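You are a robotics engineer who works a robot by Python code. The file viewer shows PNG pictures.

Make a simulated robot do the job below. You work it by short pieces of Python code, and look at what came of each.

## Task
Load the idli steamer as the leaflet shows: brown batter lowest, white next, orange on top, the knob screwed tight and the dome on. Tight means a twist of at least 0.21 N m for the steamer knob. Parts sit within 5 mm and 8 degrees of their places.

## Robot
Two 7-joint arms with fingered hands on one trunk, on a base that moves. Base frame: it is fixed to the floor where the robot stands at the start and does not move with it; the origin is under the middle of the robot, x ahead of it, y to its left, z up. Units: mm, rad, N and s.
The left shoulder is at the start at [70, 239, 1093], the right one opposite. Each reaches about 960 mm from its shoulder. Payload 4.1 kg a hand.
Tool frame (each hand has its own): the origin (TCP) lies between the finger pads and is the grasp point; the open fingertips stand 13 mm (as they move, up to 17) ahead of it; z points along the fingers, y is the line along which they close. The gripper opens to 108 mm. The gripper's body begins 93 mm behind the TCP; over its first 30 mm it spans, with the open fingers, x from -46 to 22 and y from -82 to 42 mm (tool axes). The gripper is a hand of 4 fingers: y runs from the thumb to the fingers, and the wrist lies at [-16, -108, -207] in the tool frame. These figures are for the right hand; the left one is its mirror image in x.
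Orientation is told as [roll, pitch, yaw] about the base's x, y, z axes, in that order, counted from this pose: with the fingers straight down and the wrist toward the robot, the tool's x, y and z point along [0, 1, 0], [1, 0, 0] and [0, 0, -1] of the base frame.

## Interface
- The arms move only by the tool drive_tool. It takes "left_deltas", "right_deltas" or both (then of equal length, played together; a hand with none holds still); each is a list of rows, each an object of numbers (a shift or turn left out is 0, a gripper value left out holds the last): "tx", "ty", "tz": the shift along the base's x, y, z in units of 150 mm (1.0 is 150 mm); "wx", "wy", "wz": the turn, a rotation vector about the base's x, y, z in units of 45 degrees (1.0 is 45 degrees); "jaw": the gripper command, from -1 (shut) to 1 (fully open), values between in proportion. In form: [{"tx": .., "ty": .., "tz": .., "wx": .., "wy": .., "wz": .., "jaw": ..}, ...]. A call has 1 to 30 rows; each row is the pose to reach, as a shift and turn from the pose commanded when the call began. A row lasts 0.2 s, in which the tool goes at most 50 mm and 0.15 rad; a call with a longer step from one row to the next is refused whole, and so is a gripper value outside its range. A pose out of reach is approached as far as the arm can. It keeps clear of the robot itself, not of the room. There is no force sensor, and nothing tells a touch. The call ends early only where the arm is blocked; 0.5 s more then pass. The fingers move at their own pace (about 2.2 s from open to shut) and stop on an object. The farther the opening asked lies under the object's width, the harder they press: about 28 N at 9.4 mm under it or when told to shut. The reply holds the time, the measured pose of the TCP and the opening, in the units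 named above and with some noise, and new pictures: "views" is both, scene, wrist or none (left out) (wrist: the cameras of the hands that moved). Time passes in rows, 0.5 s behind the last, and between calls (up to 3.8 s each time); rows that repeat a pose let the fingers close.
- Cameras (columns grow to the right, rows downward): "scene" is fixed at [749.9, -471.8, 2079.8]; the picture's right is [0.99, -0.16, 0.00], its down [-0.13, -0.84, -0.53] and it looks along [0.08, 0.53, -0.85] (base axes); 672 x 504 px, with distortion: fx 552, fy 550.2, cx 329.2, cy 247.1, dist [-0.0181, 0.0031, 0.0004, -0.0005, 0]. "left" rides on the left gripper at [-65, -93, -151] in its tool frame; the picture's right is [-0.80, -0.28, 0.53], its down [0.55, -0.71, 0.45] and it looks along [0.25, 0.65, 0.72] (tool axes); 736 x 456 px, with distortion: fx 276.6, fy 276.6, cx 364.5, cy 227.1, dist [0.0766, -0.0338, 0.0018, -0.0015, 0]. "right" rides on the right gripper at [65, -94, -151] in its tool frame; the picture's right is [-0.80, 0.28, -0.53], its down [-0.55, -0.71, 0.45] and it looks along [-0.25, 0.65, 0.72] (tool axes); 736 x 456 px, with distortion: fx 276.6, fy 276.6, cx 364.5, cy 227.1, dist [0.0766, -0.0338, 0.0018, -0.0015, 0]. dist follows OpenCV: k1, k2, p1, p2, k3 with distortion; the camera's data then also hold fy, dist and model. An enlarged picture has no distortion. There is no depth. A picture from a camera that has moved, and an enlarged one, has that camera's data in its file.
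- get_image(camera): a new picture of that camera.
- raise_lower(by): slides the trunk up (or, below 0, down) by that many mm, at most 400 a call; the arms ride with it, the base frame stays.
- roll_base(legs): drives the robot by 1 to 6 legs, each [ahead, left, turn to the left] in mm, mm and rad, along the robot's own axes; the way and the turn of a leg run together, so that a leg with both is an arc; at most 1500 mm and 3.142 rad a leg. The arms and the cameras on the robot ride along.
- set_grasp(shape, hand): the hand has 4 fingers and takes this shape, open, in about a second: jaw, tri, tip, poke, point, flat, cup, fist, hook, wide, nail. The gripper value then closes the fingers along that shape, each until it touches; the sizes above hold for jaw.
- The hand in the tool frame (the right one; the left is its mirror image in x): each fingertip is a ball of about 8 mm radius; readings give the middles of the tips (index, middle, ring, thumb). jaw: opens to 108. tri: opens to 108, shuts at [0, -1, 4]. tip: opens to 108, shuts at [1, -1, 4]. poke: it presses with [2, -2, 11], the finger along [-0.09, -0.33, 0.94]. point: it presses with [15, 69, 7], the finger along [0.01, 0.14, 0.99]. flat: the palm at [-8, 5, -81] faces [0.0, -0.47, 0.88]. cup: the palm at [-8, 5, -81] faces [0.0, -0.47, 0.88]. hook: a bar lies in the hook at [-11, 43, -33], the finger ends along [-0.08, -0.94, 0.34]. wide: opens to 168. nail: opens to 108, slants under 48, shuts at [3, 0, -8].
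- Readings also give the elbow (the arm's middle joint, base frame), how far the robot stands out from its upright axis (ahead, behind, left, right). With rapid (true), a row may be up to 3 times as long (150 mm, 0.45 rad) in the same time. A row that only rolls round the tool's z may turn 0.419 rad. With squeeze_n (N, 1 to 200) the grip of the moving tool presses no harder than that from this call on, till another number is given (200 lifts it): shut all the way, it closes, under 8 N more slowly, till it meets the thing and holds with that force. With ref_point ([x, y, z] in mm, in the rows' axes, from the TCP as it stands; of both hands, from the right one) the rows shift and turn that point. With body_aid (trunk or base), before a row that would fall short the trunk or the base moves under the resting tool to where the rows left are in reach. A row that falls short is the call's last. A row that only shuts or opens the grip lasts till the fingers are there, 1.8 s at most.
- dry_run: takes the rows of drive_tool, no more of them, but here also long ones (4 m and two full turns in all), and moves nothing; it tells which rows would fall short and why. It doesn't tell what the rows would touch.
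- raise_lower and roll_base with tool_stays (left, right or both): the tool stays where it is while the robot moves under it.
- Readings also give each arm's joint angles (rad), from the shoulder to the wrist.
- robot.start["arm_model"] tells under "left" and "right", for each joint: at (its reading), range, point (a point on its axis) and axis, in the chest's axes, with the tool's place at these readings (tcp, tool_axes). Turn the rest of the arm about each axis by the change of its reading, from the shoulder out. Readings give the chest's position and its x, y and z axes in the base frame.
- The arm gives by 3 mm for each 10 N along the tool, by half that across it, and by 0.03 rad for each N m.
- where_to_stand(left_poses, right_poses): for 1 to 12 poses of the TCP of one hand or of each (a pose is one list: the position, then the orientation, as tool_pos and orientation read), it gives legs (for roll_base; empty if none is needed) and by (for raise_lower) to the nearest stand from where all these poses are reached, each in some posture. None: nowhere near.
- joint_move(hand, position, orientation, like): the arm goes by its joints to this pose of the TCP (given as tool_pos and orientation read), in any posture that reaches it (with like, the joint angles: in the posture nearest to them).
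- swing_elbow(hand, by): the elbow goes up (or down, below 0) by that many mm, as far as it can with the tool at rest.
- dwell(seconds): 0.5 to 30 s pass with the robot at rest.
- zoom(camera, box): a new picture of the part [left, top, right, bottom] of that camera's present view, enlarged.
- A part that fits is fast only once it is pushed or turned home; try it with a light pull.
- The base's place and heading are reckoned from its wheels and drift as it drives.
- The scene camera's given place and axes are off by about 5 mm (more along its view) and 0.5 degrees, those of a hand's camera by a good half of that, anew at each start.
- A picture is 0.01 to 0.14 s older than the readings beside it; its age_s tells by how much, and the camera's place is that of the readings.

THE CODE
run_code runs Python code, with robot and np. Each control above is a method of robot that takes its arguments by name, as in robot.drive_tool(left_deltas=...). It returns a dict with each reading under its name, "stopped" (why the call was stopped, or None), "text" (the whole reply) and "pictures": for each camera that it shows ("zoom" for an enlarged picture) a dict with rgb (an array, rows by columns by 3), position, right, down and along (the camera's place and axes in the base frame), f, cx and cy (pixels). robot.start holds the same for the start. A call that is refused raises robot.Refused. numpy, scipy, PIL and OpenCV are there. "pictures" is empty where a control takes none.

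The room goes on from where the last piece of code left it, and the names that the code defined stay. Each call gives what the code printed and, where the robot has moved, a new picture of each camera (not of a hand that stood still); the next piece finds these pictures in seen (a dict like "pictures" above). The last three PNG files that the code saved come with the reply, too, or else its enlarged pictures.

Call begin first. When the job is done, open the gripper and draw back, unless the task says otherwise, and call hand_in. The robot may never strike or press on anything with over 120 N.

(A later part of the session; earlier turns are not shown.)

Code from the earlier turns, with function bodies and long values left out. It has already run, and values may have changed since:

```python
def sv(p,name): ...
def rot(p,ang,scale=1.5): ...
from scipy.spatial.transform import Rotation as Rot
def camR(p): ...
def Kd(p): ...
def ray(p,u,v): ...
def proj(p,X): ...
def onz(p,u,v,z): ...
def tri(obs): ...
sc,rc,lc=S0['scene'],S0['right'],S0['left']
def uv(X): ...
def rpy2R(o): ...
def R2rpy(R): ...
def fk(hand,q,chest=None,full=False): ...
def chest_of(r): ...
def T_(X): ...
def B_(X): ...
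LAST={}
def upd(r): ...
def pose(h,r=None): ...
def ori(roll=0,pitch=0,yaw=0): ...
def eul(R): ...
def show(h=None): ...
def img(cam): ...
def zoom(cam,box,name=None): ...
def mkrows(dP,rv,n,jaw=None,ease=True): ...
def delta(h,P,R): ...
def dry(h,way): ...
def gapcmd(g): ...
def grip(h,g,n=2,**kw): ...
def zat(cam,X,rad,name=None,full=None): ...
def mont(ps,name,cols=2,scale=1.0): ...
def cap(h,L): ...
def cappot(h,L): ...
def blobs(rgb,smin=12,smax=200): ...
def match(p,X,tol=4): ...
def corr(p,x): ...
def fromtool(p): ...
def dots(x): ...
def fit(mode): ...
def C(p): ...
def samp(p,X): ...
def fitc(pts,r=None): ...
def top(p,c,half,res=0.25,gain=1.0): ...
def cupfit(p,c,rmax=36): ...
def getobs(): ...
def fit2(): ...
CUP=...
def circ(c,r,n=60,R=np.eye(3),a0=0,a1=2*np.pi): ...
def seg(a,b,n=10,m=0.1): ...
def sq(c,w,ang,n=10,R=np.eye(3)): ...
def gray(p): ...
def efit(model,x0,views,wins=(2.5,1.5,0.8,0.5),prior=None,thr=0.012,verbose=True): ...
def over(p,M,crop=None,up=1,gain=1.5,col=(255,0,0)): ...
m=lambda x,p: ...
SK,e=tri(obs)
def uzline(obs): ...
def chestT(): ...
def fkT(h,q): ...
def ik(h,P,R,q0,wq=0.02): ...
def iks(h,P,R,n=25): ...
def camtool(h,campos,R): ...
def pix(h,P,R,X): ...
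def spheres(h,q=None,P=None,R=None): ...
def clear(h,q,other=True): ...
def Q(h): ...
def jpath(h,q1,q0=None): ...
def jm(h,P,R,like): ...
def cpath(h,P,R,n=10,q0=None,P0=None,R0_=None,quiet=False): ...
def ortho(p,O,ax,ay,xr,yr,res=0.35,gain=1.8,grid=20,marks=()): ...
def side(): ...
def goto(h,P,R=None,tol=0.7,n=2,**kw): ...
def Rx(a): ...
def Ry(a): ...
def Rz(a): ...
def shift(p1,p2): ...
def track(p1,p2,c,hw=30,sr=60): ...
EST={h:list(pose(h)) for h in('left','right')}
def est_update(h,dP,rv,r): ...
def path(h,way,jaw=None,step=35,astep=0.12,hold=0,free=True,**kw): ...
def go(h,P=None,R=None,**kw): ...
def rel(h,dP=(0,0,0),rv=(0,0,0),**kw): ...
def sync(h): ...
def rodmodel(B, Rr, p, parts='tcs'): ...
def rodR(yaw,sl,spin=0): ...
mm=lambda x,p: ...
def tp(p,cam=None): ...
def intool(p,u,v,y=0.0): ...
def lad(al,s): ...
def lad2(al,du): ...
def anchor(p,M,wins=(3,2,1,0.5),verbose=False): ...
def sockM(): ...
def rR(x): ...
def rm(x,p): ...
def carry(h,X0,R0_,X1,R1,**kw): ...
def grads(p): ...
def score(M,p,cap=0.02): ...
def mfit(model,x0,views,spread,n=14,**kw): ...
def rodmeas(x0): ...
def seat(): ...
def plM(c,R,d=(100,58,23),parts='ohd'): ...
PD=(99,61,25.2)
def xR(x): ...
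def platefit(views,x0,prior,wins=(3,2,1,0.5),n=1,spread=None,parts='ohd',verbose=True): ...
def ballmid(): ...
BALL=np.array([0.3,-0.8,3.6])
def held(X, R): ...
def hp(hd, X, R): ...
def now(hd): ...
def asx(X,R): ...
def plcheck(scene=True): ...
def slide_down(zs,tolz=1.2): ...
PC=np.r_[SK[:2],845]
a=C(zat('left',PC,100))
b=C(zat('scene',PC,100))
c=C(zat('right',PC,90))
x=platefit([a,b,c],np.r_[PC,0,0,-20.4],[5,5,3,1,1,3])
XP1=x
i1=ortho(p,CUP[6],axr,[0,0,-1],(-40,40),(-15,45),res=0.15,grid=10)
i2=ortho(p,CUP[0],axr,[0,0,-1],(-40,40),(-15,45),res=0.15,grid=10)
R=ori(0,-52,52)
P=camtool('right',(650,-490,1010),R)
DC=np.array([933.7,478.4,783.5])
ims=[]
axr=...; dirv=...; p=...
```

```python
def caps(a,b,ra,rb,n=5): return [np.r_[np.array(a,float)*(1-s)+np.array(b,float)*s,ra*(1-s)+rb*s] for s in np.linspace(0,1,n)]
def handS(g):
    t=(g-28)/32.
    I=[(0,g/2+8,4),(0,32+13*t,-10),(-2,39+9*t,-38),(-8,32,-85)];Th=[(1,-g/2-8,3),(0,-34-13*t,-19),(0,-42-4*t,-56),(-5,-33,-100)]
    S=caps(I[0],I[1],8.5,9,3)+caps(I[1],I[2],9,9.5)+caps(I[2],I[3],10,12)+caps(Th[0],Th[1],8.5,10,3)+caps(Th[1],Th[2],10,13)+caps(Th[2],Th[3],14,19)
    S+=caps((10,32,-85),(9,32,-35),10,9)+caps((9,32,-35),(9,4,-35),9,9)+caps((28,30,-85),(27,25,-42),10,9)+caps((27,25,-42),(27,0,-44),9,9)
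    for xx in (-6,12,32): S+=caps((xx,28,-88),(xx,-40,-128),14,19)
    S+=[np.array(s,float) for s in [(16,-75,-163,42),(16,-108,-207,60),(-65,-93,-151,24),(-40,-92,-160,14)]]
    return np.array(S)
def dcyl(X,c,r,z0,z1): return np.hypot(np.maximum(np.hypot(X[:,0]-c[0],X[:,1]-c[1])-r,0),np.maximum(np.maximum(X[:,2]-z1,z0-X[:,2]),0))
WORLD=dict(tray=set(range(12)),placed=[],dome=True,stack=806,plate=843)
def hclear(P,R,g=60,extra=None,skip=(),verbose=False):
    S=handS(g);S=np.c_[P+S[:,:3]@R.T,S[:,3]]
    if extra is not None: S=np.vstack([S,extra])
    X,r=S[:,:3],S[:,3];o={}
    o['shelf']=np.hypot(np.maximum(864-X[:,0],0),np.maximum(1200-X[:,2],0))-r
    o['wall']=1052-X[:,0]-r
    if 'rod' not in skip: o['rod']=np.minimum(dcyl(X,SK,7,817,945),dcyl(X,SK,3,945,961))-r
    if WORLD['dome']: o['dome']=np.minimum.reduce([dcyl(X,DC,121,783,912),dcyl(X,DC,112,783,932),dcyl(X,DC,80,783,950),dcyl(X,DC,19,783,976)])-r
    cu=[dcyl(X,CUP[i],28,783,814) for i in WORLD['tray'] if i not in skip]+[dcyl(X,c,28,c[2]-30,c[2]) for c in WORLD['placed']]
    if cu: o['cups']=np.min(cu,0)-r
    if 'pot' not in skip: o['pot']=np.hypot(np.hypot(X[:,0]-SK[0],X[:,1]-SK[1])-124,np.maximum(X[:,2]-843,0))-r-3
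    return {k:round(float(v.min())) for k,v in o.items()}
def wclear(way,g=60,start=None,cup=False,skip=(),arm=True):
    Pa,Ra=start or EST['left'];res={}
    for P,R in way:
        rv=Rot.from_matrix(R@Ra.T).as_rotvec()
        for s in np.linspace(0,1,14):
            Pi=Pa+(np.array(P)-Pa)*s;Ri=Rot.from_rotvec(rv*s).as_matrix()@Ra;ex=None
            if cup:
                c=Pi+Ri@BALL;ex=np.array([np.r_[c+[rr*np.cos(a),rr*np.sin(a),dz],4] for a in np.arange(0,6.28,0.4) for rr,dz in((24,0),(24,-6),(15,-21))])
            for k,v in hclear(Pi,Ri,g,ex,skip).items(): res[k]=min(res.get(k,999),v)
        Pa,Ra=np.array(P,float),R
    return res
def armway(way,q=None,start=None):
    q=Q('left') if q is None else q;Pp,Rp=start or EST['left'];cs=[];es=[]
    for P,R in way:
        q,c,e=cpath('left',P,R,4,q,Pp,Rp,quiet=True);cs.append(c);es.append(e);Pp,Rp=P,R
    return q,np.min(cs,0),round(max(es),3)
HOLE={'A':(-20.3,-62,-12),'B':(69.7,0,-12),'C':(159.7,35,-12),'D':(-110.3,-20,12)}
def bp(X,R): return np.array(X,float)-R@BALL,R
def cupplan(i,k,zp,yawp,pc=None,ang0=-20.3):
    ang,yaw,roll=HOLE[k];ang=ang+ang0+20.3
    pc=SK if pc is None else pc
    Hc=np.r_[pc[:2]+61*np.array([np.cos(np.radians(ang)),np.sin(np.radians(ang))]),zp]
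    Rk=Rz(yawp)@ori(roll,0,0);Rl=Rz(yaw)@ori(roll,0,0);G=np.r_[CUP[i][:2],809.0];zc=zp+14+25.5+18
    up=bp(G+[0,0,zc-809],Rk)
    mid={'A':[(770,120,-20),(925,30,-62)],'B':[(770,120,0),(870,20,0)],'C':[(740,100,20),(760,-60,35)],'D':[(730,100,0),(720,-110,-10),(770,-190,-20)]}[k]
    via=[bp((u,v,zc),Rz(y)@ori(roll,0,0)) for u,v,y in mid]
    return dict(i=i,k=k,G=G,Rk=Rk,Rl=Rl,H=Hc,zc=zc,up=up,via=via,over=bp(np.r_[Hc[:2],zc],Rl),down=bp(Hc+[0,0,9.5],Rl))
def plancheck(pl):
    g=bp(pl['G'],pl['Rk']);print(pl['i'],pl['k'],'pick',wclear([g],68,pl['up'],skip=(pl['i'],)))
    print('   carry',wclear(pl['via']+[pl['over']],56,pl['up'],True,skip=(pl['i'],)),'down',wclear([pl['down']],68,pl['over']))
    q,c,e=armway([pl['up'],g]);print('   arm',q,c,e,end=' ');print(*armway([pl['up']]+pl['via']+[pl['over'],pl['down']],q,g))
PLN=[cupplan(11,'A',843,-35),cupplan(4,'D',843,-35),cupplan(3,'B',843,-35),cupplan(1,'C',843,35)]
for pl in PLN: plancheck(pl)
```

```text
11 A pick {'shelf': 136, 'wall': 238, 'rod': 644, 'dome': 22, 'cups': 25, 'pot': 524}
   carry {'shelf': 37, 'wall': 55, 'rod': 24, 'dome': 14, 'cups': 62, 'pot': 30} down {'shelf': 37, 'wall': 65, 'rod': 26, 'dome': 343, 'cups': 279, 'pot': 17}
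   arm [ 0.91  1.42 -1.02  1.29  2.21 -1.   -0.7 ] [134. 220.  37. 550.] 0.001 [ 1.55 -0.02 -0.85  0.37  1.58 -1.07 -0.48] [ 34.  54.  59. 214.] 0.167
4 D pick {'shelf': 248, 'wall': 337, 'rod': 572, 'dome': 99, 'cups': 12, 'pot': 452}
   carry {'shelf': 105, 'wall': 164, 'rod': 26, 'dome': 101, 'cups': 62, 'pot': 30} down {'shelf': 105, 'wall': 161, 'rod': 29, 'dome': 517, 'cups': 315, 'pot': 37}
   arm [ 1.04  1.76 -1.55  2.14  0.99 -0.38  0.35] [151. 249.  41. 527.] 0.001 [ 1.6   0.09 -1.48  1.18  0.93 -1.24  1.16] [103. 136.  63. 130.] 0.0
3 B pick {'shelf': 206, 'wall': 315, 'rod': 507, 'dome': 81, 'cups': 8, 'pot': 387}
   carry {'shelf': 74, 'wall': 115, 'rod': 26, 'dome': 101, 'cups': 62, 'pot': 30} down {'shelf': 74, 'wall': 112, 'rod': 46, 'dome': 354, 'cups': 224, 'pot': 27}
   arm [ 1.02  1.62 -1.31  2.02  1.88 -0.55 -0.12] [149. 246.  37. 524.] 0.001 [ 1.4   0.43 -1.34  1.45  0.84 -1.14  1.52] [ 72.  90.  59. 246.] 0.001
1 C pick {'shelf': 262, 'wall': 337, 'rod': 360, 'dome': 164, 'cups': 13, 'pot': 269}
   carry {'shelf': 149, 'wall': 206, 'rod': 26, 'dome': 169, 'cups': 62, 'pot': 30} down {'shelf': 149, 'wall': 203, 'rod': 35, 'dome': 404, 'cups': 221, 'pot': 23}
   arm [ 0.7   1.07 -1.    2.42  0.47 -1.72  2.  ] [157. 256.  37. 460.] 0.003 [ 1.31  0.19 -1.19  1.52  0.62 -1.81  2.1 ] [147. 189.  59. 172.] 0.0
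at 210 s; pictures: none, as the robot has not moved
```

```python
HOLE['A']=(-20.3,-52,-12)
def cupplan(i,k,zp,yawp,pc=None,ang0=-20.3):
    ang,yaw,roll=HOLE[k];ang=ang+ang0+20.3
    pc=SK if pc is None else pc
    Hc=np.r_[pc[:2]+61*np.array([np.cos(np.radians(ang)),np.sin(np.radians(ang))]),zp]
    Rk=Rz(yawp)@ori(roll,0,0);Rl=Rz(yaw)@ori(roll,0,0);G=np.r_[CUP[i][:2],809.0];zc=zp+14+25.5+14
    up=bp(G+[0,0,min(zc,900)-809],Rk)
    mid={'A':[(750,140,-30),(925,20,-52)],'B':[(750,140,-15),(870,20,0)],'C':[(745,120,0),(760,-60,35)],'D':[(740,120,-10),(735,-110,-10),(775,-185,-20)]}[k]
    via=[bp((u,v,zc),Rz(y)@ori(roll,0,0)) for u,v,y in mid]
    return dict(i=i,k=k,G=G,Rk=Rk,Rl=Rl,H=Hc,zc=zc,up=up,via=via,over=bp(np.r_[Hc[:2],zc],Rl),down=bp(Hc+[0,0,9.5],Rl))
keep=LAST['chest position'];LAST['chest position']=list(np.array(keep)+B_([70,0,0]))
for pl in [cupplan(11,'A',843,-35),cupplan(4,'D',843,-35),cupplan(3,'B',843,-35),cupplan(1,'C',843,-35),cupplan(0,'C',884,-35),cupplan(2,'A',925,-35),cupplan(7,'D',925,-35)]: plancheck(pl)
LAST['chest position']=keep
```

```text
11 A pick {'shelf': 138, 'wall': 238, 'rod': 644, 'dome': 22, 'cups': 25, 'pot': 524}
   carry {'shelf': 41, 'wall': 56, 'rod': 20, 'dome': 17, 'cups': 58, 'pot': 26} down {'shelf': 41, 'wall': 66, 'rod': 19, 'dome': 346, 'cups': 270, 'pot': 14}
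   arm [ 0.95  1.63 -1.24  1.53  2.38 -0.84 -0.77] [135. 220.  37. 533.] 0.001 [ 1.46  0.31 -1.24  1.17  1.51 -0.88  0.28] [ 39.  48.  58. 194.] 0.001
4 D pick {'shelf': 251, 'wall': 337, 'rod': 572, 'dome': 99, 'cups': 12, 'pot': 452}
   carry {'shelf': 107, 'wall': 164, 'rod': 26, 'dome': 100, 'cups': 58, 'pot': 26} down {'shelf': 107, 'wall': 161, 'rod': 29, 'dome': 517, 'cups': 315, 'pot': 37}
   arm [-0.01  0.74  0.36  2.29  1.01 -1.62 -0.35] [149. 247.  41. 490.] 0.058 [ 1.41  0.09 -1.27  1.44  0.68 -1.54  1.18] [105. 136.  57. 151.] 0.042
3 B pick {'shelf': 207, 'wall': 315, 'rod': 507, 'dome': 81, 'cups': 8, 'pot': 387}
   carry {'shelf': 77, 'wall': 115, 'rod': 26, 'dome': 100, 'cups': 58, 'pot': 26} down {'shelf': 77, 'wall': 112, 'rod': 46, 'dome': 354, 'cups': 224, 'pot': 27}
   arm [ 0.01  1.07  0.13  2.19  1.45 -1.32 -0.  ] [149. 246.  37. 490.] 0.005 [ 1.03  0.25 -0.86  1.66  0.46 -1.58  1.28] [ 75.  90.  49. 259.] 0.0
1 C pick {'shelf': 211, 'wall': 319, 'rod': 367, 'dome': 155, 'cups': 9, 'pot': 247}
   carry {'shelf': 151, 'wall': 206, 'rod': 26, 'dome': 168, 'cups': 58, 'pot': 26} down {'shelf': 151, 'wall': 203, 'rod': 35, 'dome': 404, 'cups': 221, 'pot': 23}
   arm [ 0.21  0.53  0.02  2.42  1.02 -1.78  0.22] [150. 247.  37. 459.] 0.036 [ 1.42  0.28 -1.37  1.79  0.81 -1.85  2.39] [149. 189.   8. 202.] 0.0
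0 C pick {'shelf': 210, 'wall': 320, 'rod': 298, 'dome': 208, 'cups': 9, 'pot': 178}
   carry {'shelf': 131, 'wall': 206, 'rod': 26, 'dome': 222, 'cups': 69, 'pot': 67} down {'shelf': 131, 'wall': 203, 'rod': 35, 'dome': 408, 'cups': 238, 'pot': 49}
   arm [ 0.28  0.4  -0.17  2.46  0.83 -1.84  0.32] [150. 247.  26. 444.] 0.059 [ 1.5   0.31 -1.34  1.82  0.91 -1.86  2.4 ] [127. 189.  18. 202.] 0.039
2 A pick {'shelf': 209, 'wall': 319, 'rod': 438, 'dome': 111, 'cups': 14, 'pot': 318}
   carry {'shelf': -41, 'wall': 56, 'rod': 30, 'dome': 129, 'cups': 68, 'pot': 108} down {'shelf': -41, 'wall': 66, 'rod': 19, 'dome': 379, 'cups': 312, 'pot': 83}
   arm [ 0.15  0.63  0.19  2.33  1.18 -1.75  0.08] [149. 247.  37. 475.] 0.016 [ 1.3   0.07 -0.52  1.13  1.   -1.41  0.14] [-43.  48.  41. 178.] 0.0
7 D pick {'shelf': 181, 'wall': 260, 'rod': 332, 'dome': 142, 'cups': 10, 'pot': 212}
   carry {'shelf': 75, 'wall': 164, 'rod': 32, 'dome': 141, 'cups': 67, 'pot': 108} down {'shelf': 75, 'wall': 161, 'rod': 40, 'dome': 523, 'cups': 335, 'pot': 92}
   arm [ 1.12  1.35 -1.51  2.36  0.55 -0.91  0.98] [136. 228.  41. 454.] 0.0 [ 1.77  0.22 -1.47  1.51  1.06 -1.38  1.33] [ 72. 136.  63. 138.] 0.0
at 210 s; pictures: none, as the robot has not moved
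```

```python
keep=LAST['chest position'];LAST['chest position']=list(np.array(keep)+B_([45,-60,0]))
sh=fkT('left',Q('left'))[2][1];print('shoulder',sh)
WORLD['tray']=set()
for zp in (843,884,925):
    for k,(ang,_,_) in HOLE.items():
        Hc=np.r_[SK[:2]+61*np.array([np.cos(np.radians(ang)),np.sin(np.radians(ang))]),zp];best=[]
        for yaw in range(-60,50,5):
            for roll in (-30,-25,-20,-15,-10,0,10,15,20):
                R=Rz(yaw)@ori(roll,0,0);P,_=bp(Hc+[0,0,9.5],R);w=P+R@[16,-108,-207]
                if np.linalg.norm(w-sh)>712: continue
                c1=hclear(P,R,68);c2=hclear(P+[0,0,40],R,58)
                best.append((min(c1['rod'],c2['rod'],c2['shelf']*0.8,30)-0.1*abs(roll)-0.03*abs(yaw),yaw,roll,c1['rod'],c2['shelf'],round(np.linalg.norm(w-sh))))
        best.sort(reverse=True);print(zp,k,[b[1:] for b in best[:3]])
WORLD['tray']=set(range(12))
for i in range(12):
    for yaw,roll in ((-35,-12),(-35,12),(35,-12)):
        R=Rz(yaw)@ori(roll,0,0);P,_=bp(np.r_[CUP[i][:2],809],R);c=hclear(P,R,68,skip=(i,));print('%d(%d,%d): d%d c%d dome%d'%(i,yaw,roll,np.linalg.norm(P+R@[16,-108,-207]-sh),c['cups'],c['dome']),end='  ')
    print()
LAST['chest position']=keep
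print([uv(onz(sc,u,v,z)).round() for u,v,z in [(206,430,180),(165,364,260),(175,503,180)]])
```

```text
shoulder [ 260.24  189.53 1109.94]
843 A [(25, 15, 27, 44, 709), (35, 10, 25, 40, 711), (-60, -10, 25, 43, 682)]
843 B [(-5, 0, 31, 73, 564), (-10, 0, 34, 71, 562), (-15, 0, 35, 69, 562)]
843 C [(30, -10, 31, 149, 519), (35, -10, 35, 148, 526), (40, -10, 39, 146, 533)]
843 D [(-10, 15, 30, 112, 606), (-15, 15, 31, 113, 599), (0, 20, 32, 110, 635)]
884 A [(35, -10, 21, 31, 641), (40, -10, 20, 29, 649), (45, -10, 18, 27, 657)]
884 B [(0, 0, 40, 48, 564), (5, 0, 36, 49, 567), (-5, 0, 43, 46, 562)]
884 C [(35, 0, 30, 110, 557), (40, 0, 33, 105, 566), (45, 0, 36, 100, 575)]
884 D [(-10, 15, 30, 92, 604), (-15, 15, 31, 93, 597), (0, 20, 32, 89, 633)]
925 A [(35, -20, 26, 33, 609), (30, -20, 22, 31, 604), (40, -20, 22, 33, 615)]
925 B [(5, -10, 42, 39, 550), (10, -10, 39, 42, 551), (15, -10, 35, 44, 553)]
925 C [(30, 0, 31, 105, 550), (35, 0, 35, 100, 558), (40, 0, 39, 92, 567)]
925 D [(-30, 0, 30, 53, 577), (0, 10, 34, 75, 610), (-35, 0, 30, 47, 578)]
0(-35,-12): d379 c9 dome208  0(-35,12): d316 c13 dome249  0(35,-12): d301 c12 dome217  
1(-35,-12): d407 c9 dome155  1(-35,12): d333 c13 dome193  1(35,-12): d306 c13 dome164  
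2(-35,-12): d446 c14 dome111  2(-35,12): d365 c18 dome145  2(35,-12): d328 c20 dome122  
3(-35,-12): d494 c8 dome81  3(-35,12): d409 c11 dome110  3(35,-12): d367 c8 dome97  
4(-35,-12): d547 c9 dome81  4(-35,12): d461 c12 dome99  4(35,-12): d414 c13 dome100  
5(-35,-12): d595 c15 dome99  5(-35,12): d508 c13 dome105  5(35,-12): d459 c13 dome123  
6(-35,-12): d452 c14 dome150  6(-35,12): d391 c10 dome206  6(35,-12): d375 c10 dome171  
7(-35,-12): d476 c14 dome100  7(-35,12): d405 c10 dome142  7(35,-12): d379 c10 dome108  
8(-35,-12): d514 c19 dome43  8(-35,12): d437 c15 dome81  8(35,-12): d404 c19 dome51  
9(-35,-12): d551 c12 dome8  9(-35,12): d469 c8 dome40  9(35,-12): d429 c6 dome23  
10(-35,-12): d600 c14 dome5  10(-35,12): d515 c10 dome22  10(35,-12): d471 c10 dome24  
11(-35,-12): d656 c25 dome22  11(-35,12): d569 c20 dome26  11(35,-12): d522 c11 dome56  
[array([ 402., -111.,  180.]), array([382., 141., 260.]), array([ 221., -266.,  180.])]
at 210 s; pictures: none, as the robot has not moved
```

```python
go('left',(680,160,1000),Rz(-10)@ori(-10,0,0))
r=upd(robot.roll_base(legs=[[45,-60,0]]));print(r['stopped'],LAST['robot x, y, heading']);sync('left');sync('right');show()
R=ori(0,-50,50);P=camtool('right',(660,-480,1020),R);cpath('right',P,R);go('right',P,R)
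go('left',(770,40,960),Rz(0)@ori(-10,0,0))
for i in range(3): rel('left',(0,0,1-i));rel('right',(0,0,1-i))
a=C(zat('left',PC,110));c=C(zat('right',PC,90))
for p in (a,c): x=platefit([p],XP1,[5,5,2,1,1,3],n=5,spread=np.array([3,3,1,0.3,0.3,1]));print('  diff',x-XP1)
mont([over(p,plM(x[:3],xR(x),PD,'ohdb')) for p in (a,c)],'z1.png',scale=0.7)
```

```text
None [169.6, 30.8, 0.402]
left [ 722.81  101.22 1001.7 ] [-10.08  -0.4   -9.88] gap 42.8 tip q [ 1.46  1.29 -1.22  2.42  1.15 -1.18  1.47] elb [ 490.89  489.51 1185.9 ]
right [ 856.23 -448.73  988.6 ] [ -0.17 -52.02  52.29] gap 107.8 jaw q [ 0.54  1.3  -0.6   1.33 -0.08  0.84  1.41] elb [ 387.43 -627.46 1018.  ]
right path clear [107. 162. 145. 437.] ikerr 0.000 q [ 0.44  1.34 -0.54  1.64 -0.12  0.57  1.46]
fit [ 858.48 -120.31  843.47    0.01   -0.06  -20.21] | med/inl 0.13/85%
score 0.85
  diff [-0.01  0.61  0.58  0.01 -0.1   0.09]
fit [ 859.15 -120.47  842.17    0.05   -0.    -20.16] | med/inl 0.09/93%
score 0.94
  diff [ 0.66  0.45 -0.72  0.05 -0.04  0.13]
at 218 s; pictures: scene, right, left, z1.png
```

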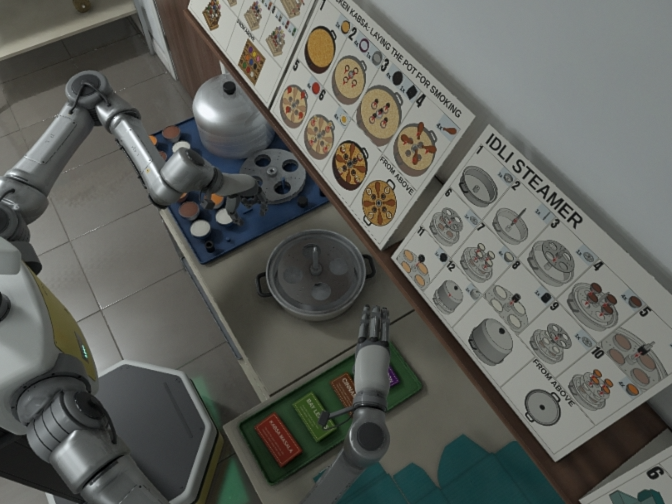

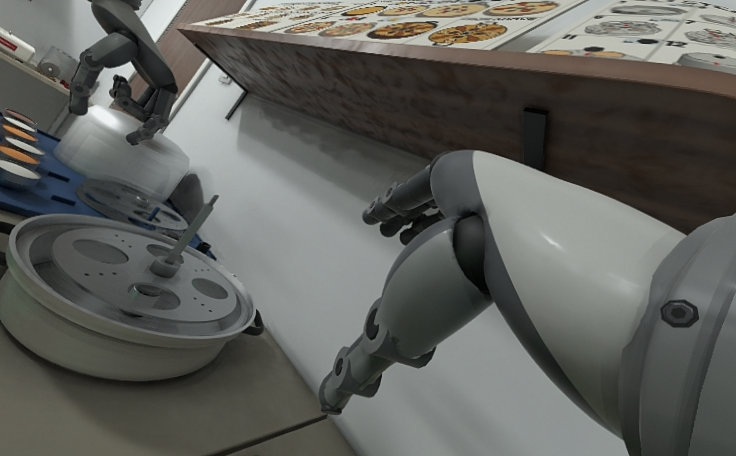

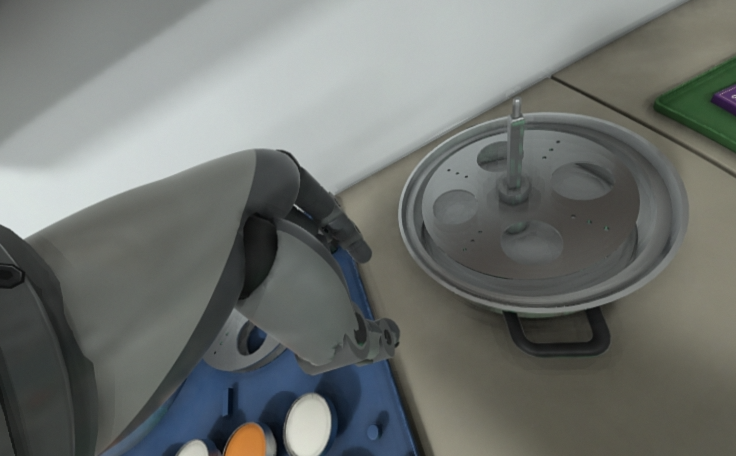

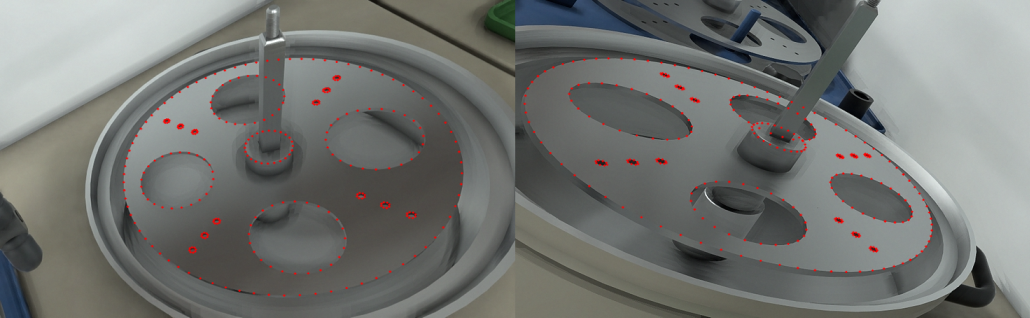

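```python
def pickyaw(i,roll,dmin=395):
    sh=fkT('left',Q('left'))[2][1];best=[]
    for yaw in range(-60,50,5):
        R=Rz(yaw)@ori(roll,0,0);P,_=bp(np.r_[CUP[i][:2],809],R);c=hclear(P,R,68,skip=(i,));d=np.linalg.norm(P+R@[16,-108,-207]-sh)
        best.append((min(c.get('cups',99),c.get('dome',99)*0.7,18)-0.04*abs(yaw)-0.3*max(0,dmin-d)-0.3*max(0,d-680),yaw,c.get('cups',99),c.get('dome',99),round(d)))
    best.sort(reverse=True);print('pick yaw',best[0][1:]);return best[0][1]
HOLE.update(A=(-20.3,-58,-10),B=(69.7,0,-10),C=(159.7,32,-10),D=(-110.3,-10,15))
PCEN=np.array([858.4,-120.6,843])
pl=cupplan(4,'B',843,pickyaw(4,-10),PCEN);plancheck(pl)
def cupM(c,R,p,d=(28,26.9,14)):
    c=np.array(c);v=(p['position']-c)@R;a=np.arctan2(v[1],v[0])
    return np.vstack([circ(c,d[0],48,R),circ(c,d[1],48,R),circ(c-R[:,2]*d[2],d[0],16,R,a-1.2,a+1.2)])
grip('left',68)
path('left',[bp((720,250,930),Rz(-20)@ori(-10,0,0)),bp(pl['G']+[0,0,90],pl['Rk'])],step=30);go('left',*bp(pl['G']+[0,0,25],pl['Rk']),step=15);show('left');print(LAST['left_fingertips'])
a=C(zat('left',CUP[4],38))
x=mfit(lambda x,p:cupM(x[:3],np.eye(3),p,(28,x[3],x[4])),np.r_[CUP[4][:2],813.5,26.9,14],[a],np.array([1.5,1.5,1,0.2,0.5]),n=10,wins=(1.5,0.6,0.4),prior=[3,3,3,1,2])
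mont([over(a,cupM(x[:3],np.eye(3),a,(28,x[3],x[4])),None,2)],'z1.png',cols=1,scale=0.7)
```

```text
pick yaw (40, 16, 103, 407)
4 B pick {'shelf': 256, 'wall': 338, 'rod': 540, 'dome': 103, 'cups': 16, 'pot': 438}
   carry {'shelf': 75, 'wall': 115, 'rod': 26, 'dome': 84, 'cups': 58, 'pot': 26} down {'shelf': 75, 'wall': 111, 'rod': 45, 'dome': 360, 'cups': 227, 'pot': 27}
   arm [ 0.91  1.86 -1.57  2.23  0.47 -0.76  2.05] [158. 229.  37. 464.] 0.0 [ 1.43  0.63 -1.47  1.73  0.83 -1.14  1.66] [ 73.  90.  59. 238.] 0.0
left [666.89 485.96 838.4 ] [-10.03  -0.46  39.8 ] gap 68.9 tip q [ 0.8   1.9  -1.41  2.28  0.53 -0.79  2.  ] elb [ 270.27  571.2  1206.  ]
[[-0.2, 40.6, 5.2], [9.9, -3.9, -50.5], [27.3, -7.7, -60.1], [4.3, -42.0, 3.5]]
fit [667.86 486.93 810.79  26.88  13.08] | med/inl 0.04/88%
score 0.85
at 225 s; pictures: scene, left, z1.png
```

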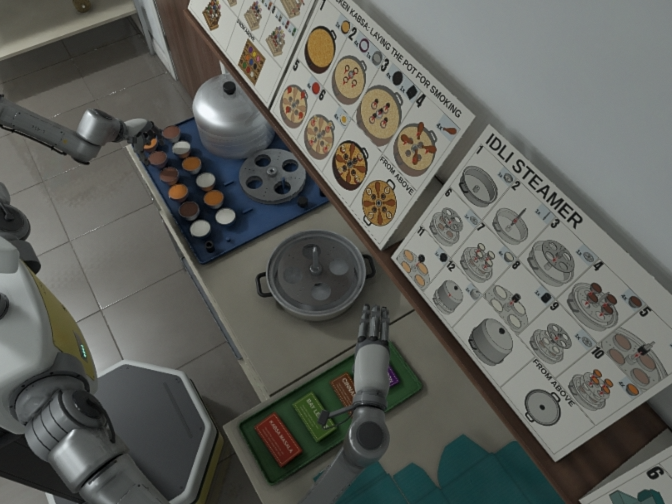

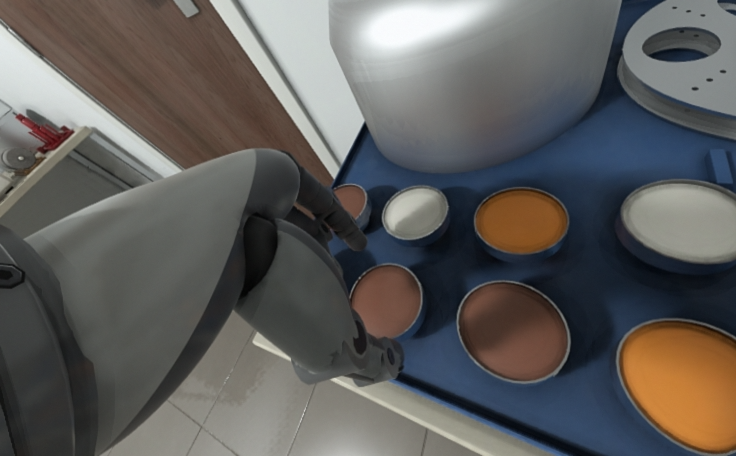

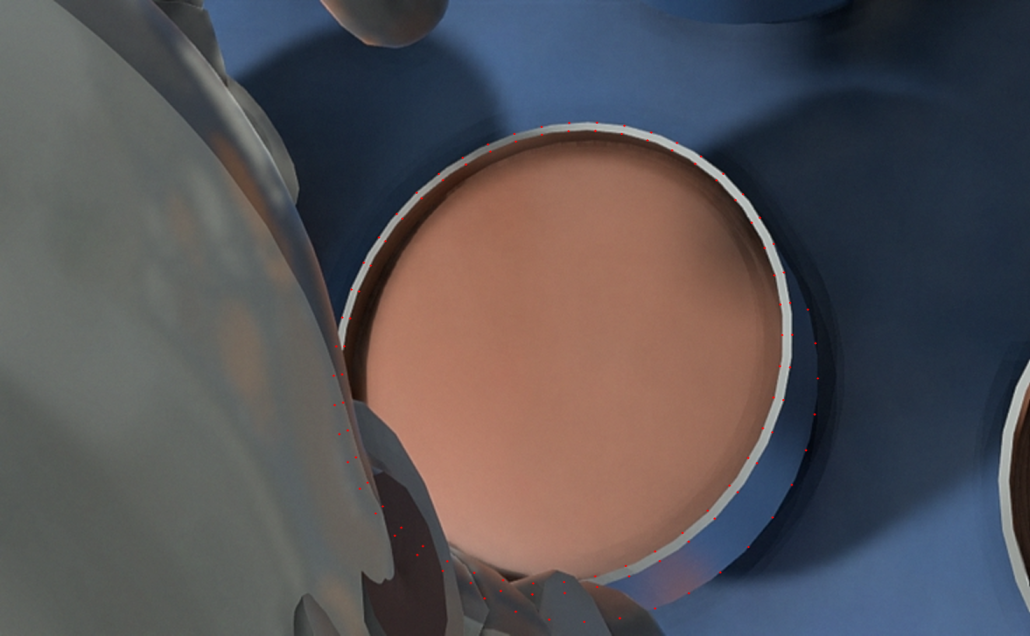

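```python
ZC=813.3
def cuploc(X,n=8,cam='left'):
    a=C(zat(cam,X,38))
    f=lambda x,p:cupM(np.r_[x[:2],X[2]],np.eye(3),p,(x[2],x[2]-1.12,13.3))
    x=mfit(f,np.r_[X[:2],27.8],[a],np.array([1.8,1.8,0.2]),n=n,wins=(1.5,0.6,0.4),prior=[3,3,0.5]);return np.r_[x[:2],X[2]],x[2],a
def cuphand(X,R,rad,n=8):
    a=C(zat('left',X,38))
    f=lambda x,p:cupM(x[:3],Ry(x[4])@Rx(x[3]),p,(rad,rad-1.12,13.3))
    x=mfit(f,np.r_[X,asx(X,R)[3:5]],[a],np.array([1.5,1.5,1,2,2]),n=n,wins=(1.5,0.6,0.4),prior=[3,3,1.5,3,3]);return x[:3],Ry(x[4])@Rx(x[3]),a
BALL=np.array([1.3,-0.8,4.2])
Xc,rad,a=cuploc(np.r_[CUP[4][:2],ZC])
go('left',*bp(Xc-[0,0,4.5],pl['Rk']),step=6)
Xc,rad,a=cuploc(Xc);err=Xc-[0,0,4.5]-(EST['left'][0]+EST['left'][1]@BALL);print('err',err)
if np.linalg.norm(err)>0.8: rel('left',err)
grip('left',0,n=1,squeeze_n=7);grip('left',0,n=2);print(LAST['left_finger_gap'],LAST['left_fingertips'])
hd=held(Xc,np.eye(3))
rel('left',(0,0,10),step=4);rel('left',(0,0,25),step=10);print(LAST['left_finger_gap'],LAST['left_fingertips'])
X,R,b=cuphand(*now(hd),rad);print(X-now(hd)[0])
mont([over(a,cupM(Xc,np.eye(3),a,(rad,rad-1.12,13.3))),over(b,cupM(X,R,b,(rad,rad-1.12,13.3)))],'z1.png',scale=0.8)
```

```text
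fit [667.24 485.77  27.61] | med/inl 0.04/89%
score 0.83
fit [666.31 486.26  27.85] | med/inl 0.04/71%
score 0.66
err [-0.77  0.45  0.08]
51.6 [[-1.0, 31.9, 3.7], [9.6, -3.6, -62.1], [26.7, -6.2, -69.2], [3.4, -34.6, 3.3]]
50.5 [[-0.2, 31.7, 4.8], [10.4, -1.8, -63.6], [26.8, -5.2, -71.6], [3.4, -34.6, 3.3]]
fit [665.62 485.77 845.9    1.09  -0.69] | med/inl 0.04/70%
score 0.61
[-0.82  0.49 -1.67]
at 231 s; pictures: scene, left, z1.png
```

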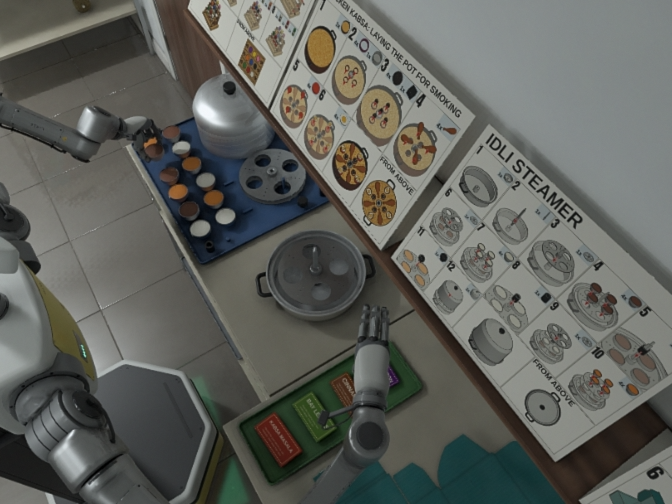

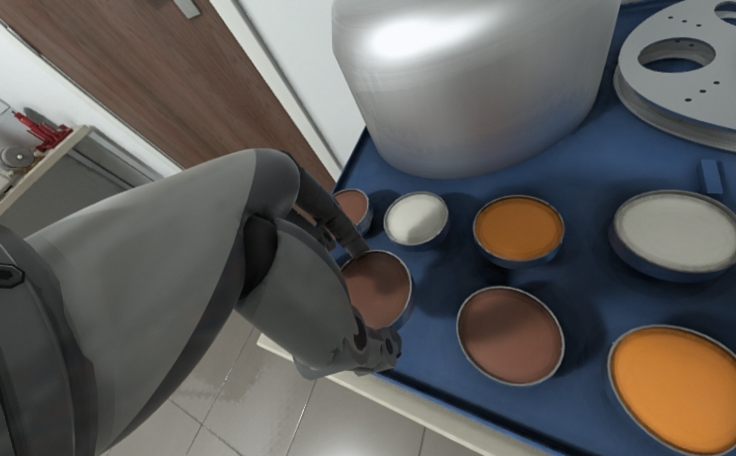

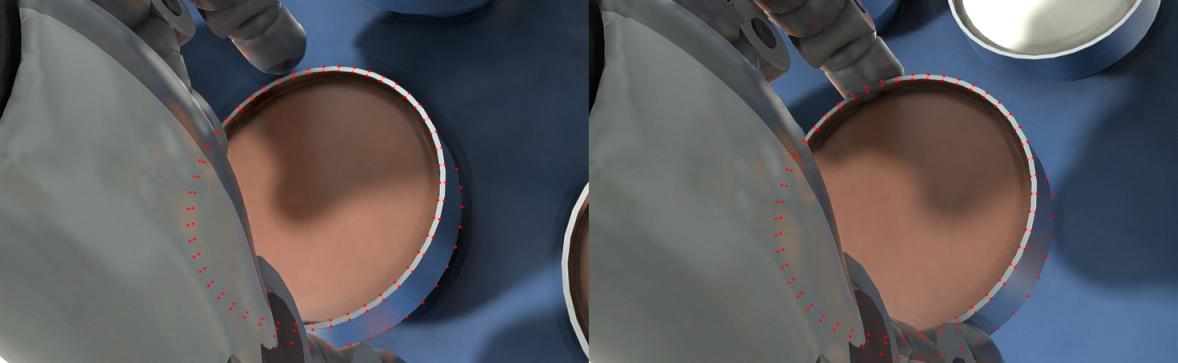

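```python
hd=held(X,R)
path('left',[pl['up']]+pl['via']+[pl['over']],step=25,astep=0.08);show('left');print(LAST['left_finger_gap'],LAST['left_fingertips'])
X,R=now(hd);X,R,a=cuphand(X,R,rad)
b=C(zat('right',X-[0,0,10],40));c=C(zat('scene',X,40))
f=lambda x,p:cupM(x[:3],Ry(x[4])@Rx(x[3]),p,(x[5],x[5]-1.12,x[6]))
x=mfit(f,np.r_[X,asx(X,R)[3:5],rad,13.3],[a,b,c],np.array([1.5,1.5,1,1,1,0.1,0.3]),n=10,wins=(1.5,0.6,0.4),prior=[3,3,3,3,3,0.5,1]);print(pl['H'])
mont([over(p,f(x,p),190) for p in (a,b,c)],'z1.png',cols=3)
```

```text
left [880.82 -62.97 900.3 ] [-10.08  -0.17  -0.02] gap 50.2 tip q [ 1.42  0.63 -1.32  1.76  0.87 -1.26  1.58] elb [ 626.97  304.64 1089.5 ]
50.2 [[-0.2, 31.7, 4.8], [10.4, -1.8, -63.6], [26.8, -5.2, -71.6], [3.4, -34.6, 3.3]]
fit [879.14 -61.35 899.4    0.35  -0.9 ] | med/inl 0.04/64%
score 0.57
fit [879.19 -61.6  898.93  -0.08  -0.46  27.6   13.19] | med/inl 0.11/61% 0.11/74% 0.31/55%
score 0.71
[879.56 -63.39 843.  ]
at 238 s; pictures: scene, left, z1.png
```

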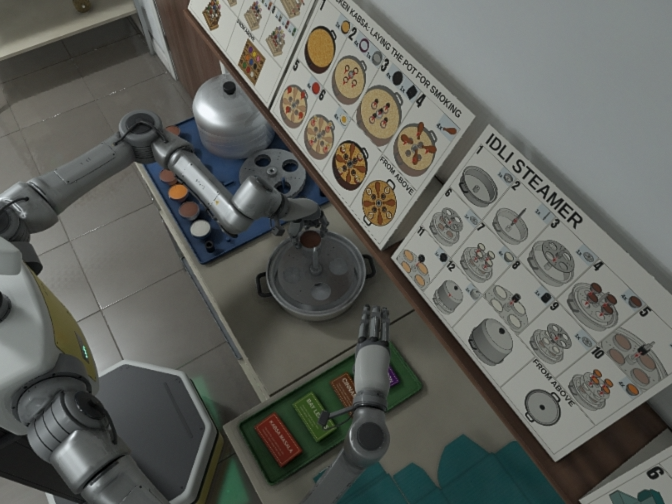

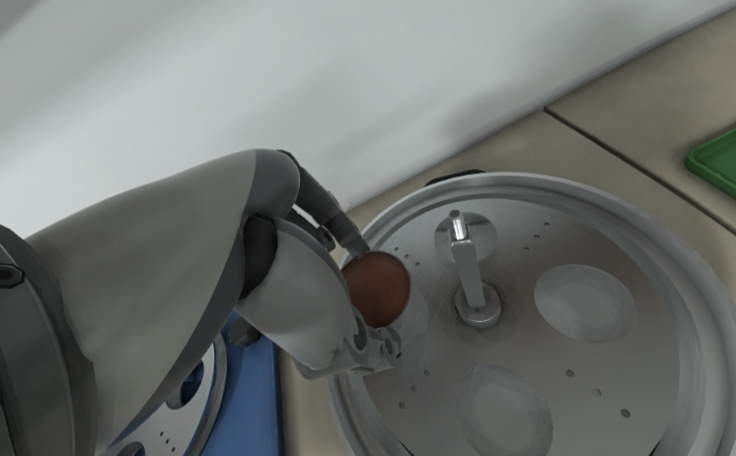

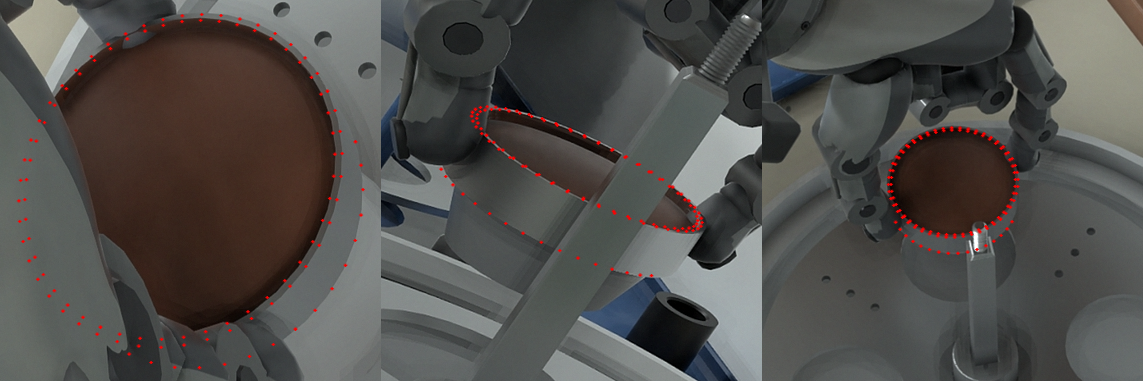

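```python
RAD=27.72;BAND=13.2
def holepos(xp,k):
    ang=np.radians(HOLE[k][0]+20.3+xp[5]);return xp[:3]+[61*np.cos(ang),61*np.sin(ang),0]
def seeplate(xp,cam='left'):
    a=C(zat(cam,xp[:3],105));return platefit([a],xp,[3,3,1.0,0.3,0.3,2],wins=(2.5,1.5,0.8,0.5),verbose=False,parts='ohd'),a
def placecup(pl,xp):
    global hd
    x,a=seeplate(xp);Hc=holepos(x,pl['k']);print('plate seen',x-xp)
    X,R=now(hd);go('left',*hp(hd,Hc+[0,0,BAND+19],R),step=8)
    X,R,b=cuphand(*now(hd),RAD,n=5);d=X-now(hd)[0]
    if np.linalg.norm(d)<2.5: hd=held(X,R)
    else: print('cup fit off',d)
    x,a=seeplate(xp);Hc=holepos(x,pl['k']);X,R=now(hd);print('cup-hole',X-Hc,'tilt',asx(X,R)[3:5])
    path('left',[hp(hd,Hc+[0,0,BAND+12],R),hp(hd,Hc+[0,0,BAND-0.3],R)],step=3,free=False)
    X,R,b=cuphand(*now(hd),RAD,n=3);print('in hand after set',X-now(hd)[0])
    grip('left',66);rel('left',(0,0,12),step=6);go('left',*pl['over'],step=15)
    Xs=Hc+[0,0,BAND];WORLD['placed'].append(holepos(xp,pl['k'])+[0,0,BAND]);WORLD['tray'].discard(pl['i'])
    x,a=seeplate(xp);X,R,b=cuphand(holepos(x,pl['k'])+[0,0,BAND],np.eye(3),RAD,n=5);print('SEATED: rim - hole',X-holepos(x,pl['k']),'tilt',asx(X,R)[3:5])
XP1=np.r_[PCEN,0,0,-20.25]
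X,R,a=cuphand(x[:3],np.eye(3),RAD);hd=held(X,R)
placecup(pl,XP1)
c=C(zat('right',PCEN+[0,0,10],80));mont([c],'z1.png',cols=1)
```

```text
fit [879.6  -61.44 898.37  -0.18  -1.65] | med/inl 0.04/61%
score 0.56
plate seen [-0.07  0.71 -0.41 -0.02 -0.   -0.04]
fit [878.85 -63.06 875.09  -0.16  -1.54] | med/inl 0.05/63%
score 0.53
cup-hole [-0.17  0.6  32.27] tilt [-0.16 -1.54]
fit [878.49 -63.7  856.65   0.26  -0.95] | med/inl 0.04/67%
score 0.58
in hand after set [-0.53 -0.04  0.92]
fit [880.66 -61.44 852.28  -2.95   0.64] | med/inl 0.04/82%
score 0.74
SEATED: rim - hole [0.28 0.64 9.74] tilt [-2.95  0.64]
at 245 s; pictures: scene, left, z1.png
```

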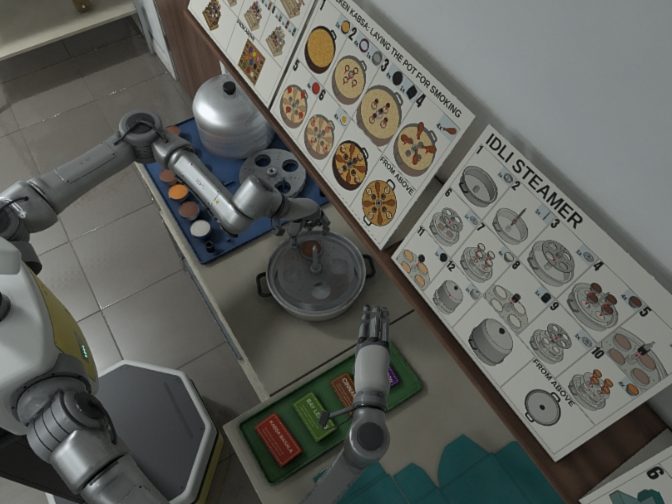

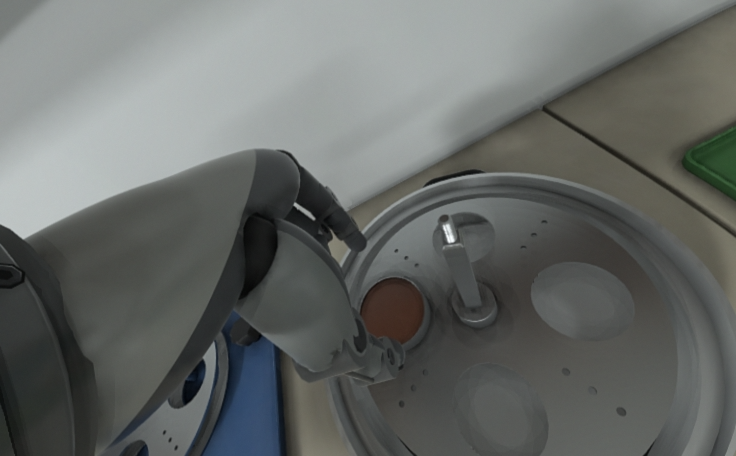

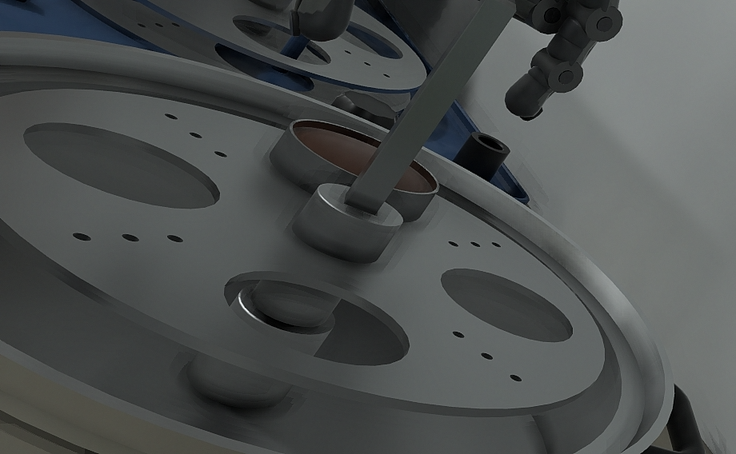

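```python
def seatcheck(xp,ks,name=None,cams=('right','scene')):
    out=[];V={cam:None for cam in cams}
    for cam in cams:
        p=C(zat(cam,xp[:3]+[0,0,8],75 if cam=='right' else 100));x=platefit([p],xp,[3,3,1.0,0.3,0.3,2],wins=(2.5,1.5,0.8,0.5),verbose=False)
        q=dict(p);q['position']=p['position']-(x[:3]-xp[:3]);V[cam]=q;print(cam,'plate',x-xp)
    M=[]
    for k in ks:
        f=lambda x,p:cupM(x[:3],Ry(x[4])@Rx(x[3]),p,(RAD,RAD-1.12,BAND))
        H0=holepos(xp,k);best=None
        for dz in (BAND,BAND-1.5,BAND+1.5):
            x=efit(f,np.r_[H0+[0,0,dz],0,0],list(V.values()),wins=(1.5,0.8,0.5),prior=[2,2,2,2,2],verbose=False);s=np.mean([score(f(x,p),p) for p in V.values()])
            if best is None or s>best[0]: best=(s,x)
        x=best[1];print(k,'rim - hole',x[:3]-H0,'tilt',x[3:],'score %.2f'%best[0]);M.append(circ(x[:3],RAD,30,Ry(x[4])@Rx(x[3])))
    if name: mont([over(p,np.vstack(M),None,1,1.7) for p in V.values()],name)
seatcheck(XP1,'B')
def fetchcup(pl,prev):
    global hd
    back=[(P,R) for P,R in prev['via'][::-1]] if prev else []
    way=back+[bp(pl['G']+[0,0,85],pl['Rk']),bp(pl['G']+[0,0,25],pl['Rk'])]
    cl=wclear(way,68);q,c,e=armway(way);print('way',cl,c,e)
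    assert min(cl.values())>5 and c.min()>10 and e<0.02
    grip('left',68,n=1)
    r=path('left',way[:-1],step=35,astep=0.1);assert not r['stopped']
    r=go('left',*way[-1],step=15);assert not r['stopped']
    X0=np.r_[CUP[pl['i']][:2],ZC];Xc,rad,a=cuploc(X0);assert np.linalg.norm(Xc-X0)<5,Xc
    r=go('left',*bp(Xc-[0,0,5],pl['Rk']),step=6);assert not r['stopped']
    X2,rad,a=cuploc(Xc,n=5);assert np.linalg.norm(X2-Xc)<3.5
    Xc=X2;err=Xc-[0,0,5]-(EST['left'][0]+EST['left'][1]@BALL);print('err',err)
    if np.linalg.norm(err)>0.8: rel('left',err)
    grip('left',0,n=1,squeeze_n=7);grip('left',0,n=2);print(LAST['left_finger_gap'],LAST['left_fingertips']);assert 46<LAST['left_finger_gap']<57
    hd=held(Xc,np.eye(3))
    rel('left',(0,0,10),step=4);rel('left',(0,0,25),step=10);assert 46<LAST['left_finger_gap']<57
    X,R,b=cuphand(*now(hd),RAD);print('in hand',X-now(hd)[0]);assert np.linalg.norm(X-now(hd)[0])<4.5 and np.abs(asx(X,R)[3:5]).max()<6
    hd=held(X,R)
    r=path('left',[pl['up']]+pl['via']+[pl['over']],step=25,astep=0.08);assert not r['stopped']
    print('gap',LAST['left_finger_gap']);assert 46<LAST['left_finger_gap']<57
prev=pl
pl=cupplan(3,'C',843,pickyaw(3,-10),PCEN);plancheck(pl)
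fetchcup(pl,prev);placecup(pl,XP1);seatcheck(XP1,'BC','z1.png')
```

```text
right plate [ 0.46  0.77  0.26 -0.95  0.14 -0.53]
scene plate [ 0.2   1.64 -0.31 -3.23  1.36 -0.19]
B rim - hole [-0.65 -2.05 14.88] tilt [-2.03  0.09] score 0.64
pick yaw (-45, 17, 83, 506)
3 C pick {'shelf': 193, 'wall': 314, 'rod': 500, 'dome': 83, 'cups': 17, 'pot': 380}
   carry {'shelf': 146, 'wall': 203, 'rod': 26, 'dome': 103, 'cups': 38, 'pot': 26} down {'shelf': 146, 'wall': 200, 'rod': 31, 'dome': 406, 'cups': 5, 'pot': 23}
   arm [ 0.93  1.72 -1.25  1.94  2.22 -0.67 -0.65] [102. 140.  38. 382.] 0.001 [ 1.35  0.4  -1.33  1.84  0.76 -1.81  2.23] [144. 185.  60. 171.] 0.001
way {'shelf': 74, 'wall': 111, 'rod': 45, 'dome': 83, 'cups': 17, 'pot': 42} [ 74.  92.  63. 259.] 0.001
fit [669.76 408.76  27.7 ] | med/inl 0.05/89%
score 0.82
fit [670.36 408.43  27.78] | med/inl 0.04/74%
score 0.70
err [ 0.82 -0.88  0.03]
49.0 [[0.7, 30.3, 4.0], [9.9, -3.9, -61.9], [26.9, -6.3, -68.6], [4.0, -37.3, 2.7]]
fit [666.43 409.97 850.45   2.85   1.12] | med/inl 0.07/67%
score 0.59
in hand [-3.01  2.4   2.03]
gap 50.8
plate seen [ 0.09  0.96  0.23 -3.21  1.02 -0.23]
fit [802.52 -97.57 872.68   1.5   -0.57] | med/inl 0.04/62%
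score 0.57
cup fit off [ 0.62  0.67 -2.52]
cup-hole [ 0.41  0.85 31.84] tilt [0.14 3.05]
fit [802.53 -98.04 854.6   -2.03   1.22] | med/inl 0.10/64%
score 0.60
in hand after set [ 1.04  1.05 -1.66]
fit [801.66 -97.4  852.86  -4.2   -2.23] | med/inl 0.05/87%
score 0.80
SEATED: rim - hole [0.41 1.22 9.73] tilt [-4.2  -2.23]
right plate [-0.58 -0.29  0.1  -0.    0.4   0.11]
scene plate [-0.57  2.56 -0.62 -4.84 -1.94 -0.13]
B rim - hole [-0.5   0.35 10.94] tilt [-1.51  2.32] score 0.63
C rim - hole [1.11 2.27 8.92] tilt [-5.11 -1.36] score 0.87
at 272 s; pictures: scene, left, z1.png
```

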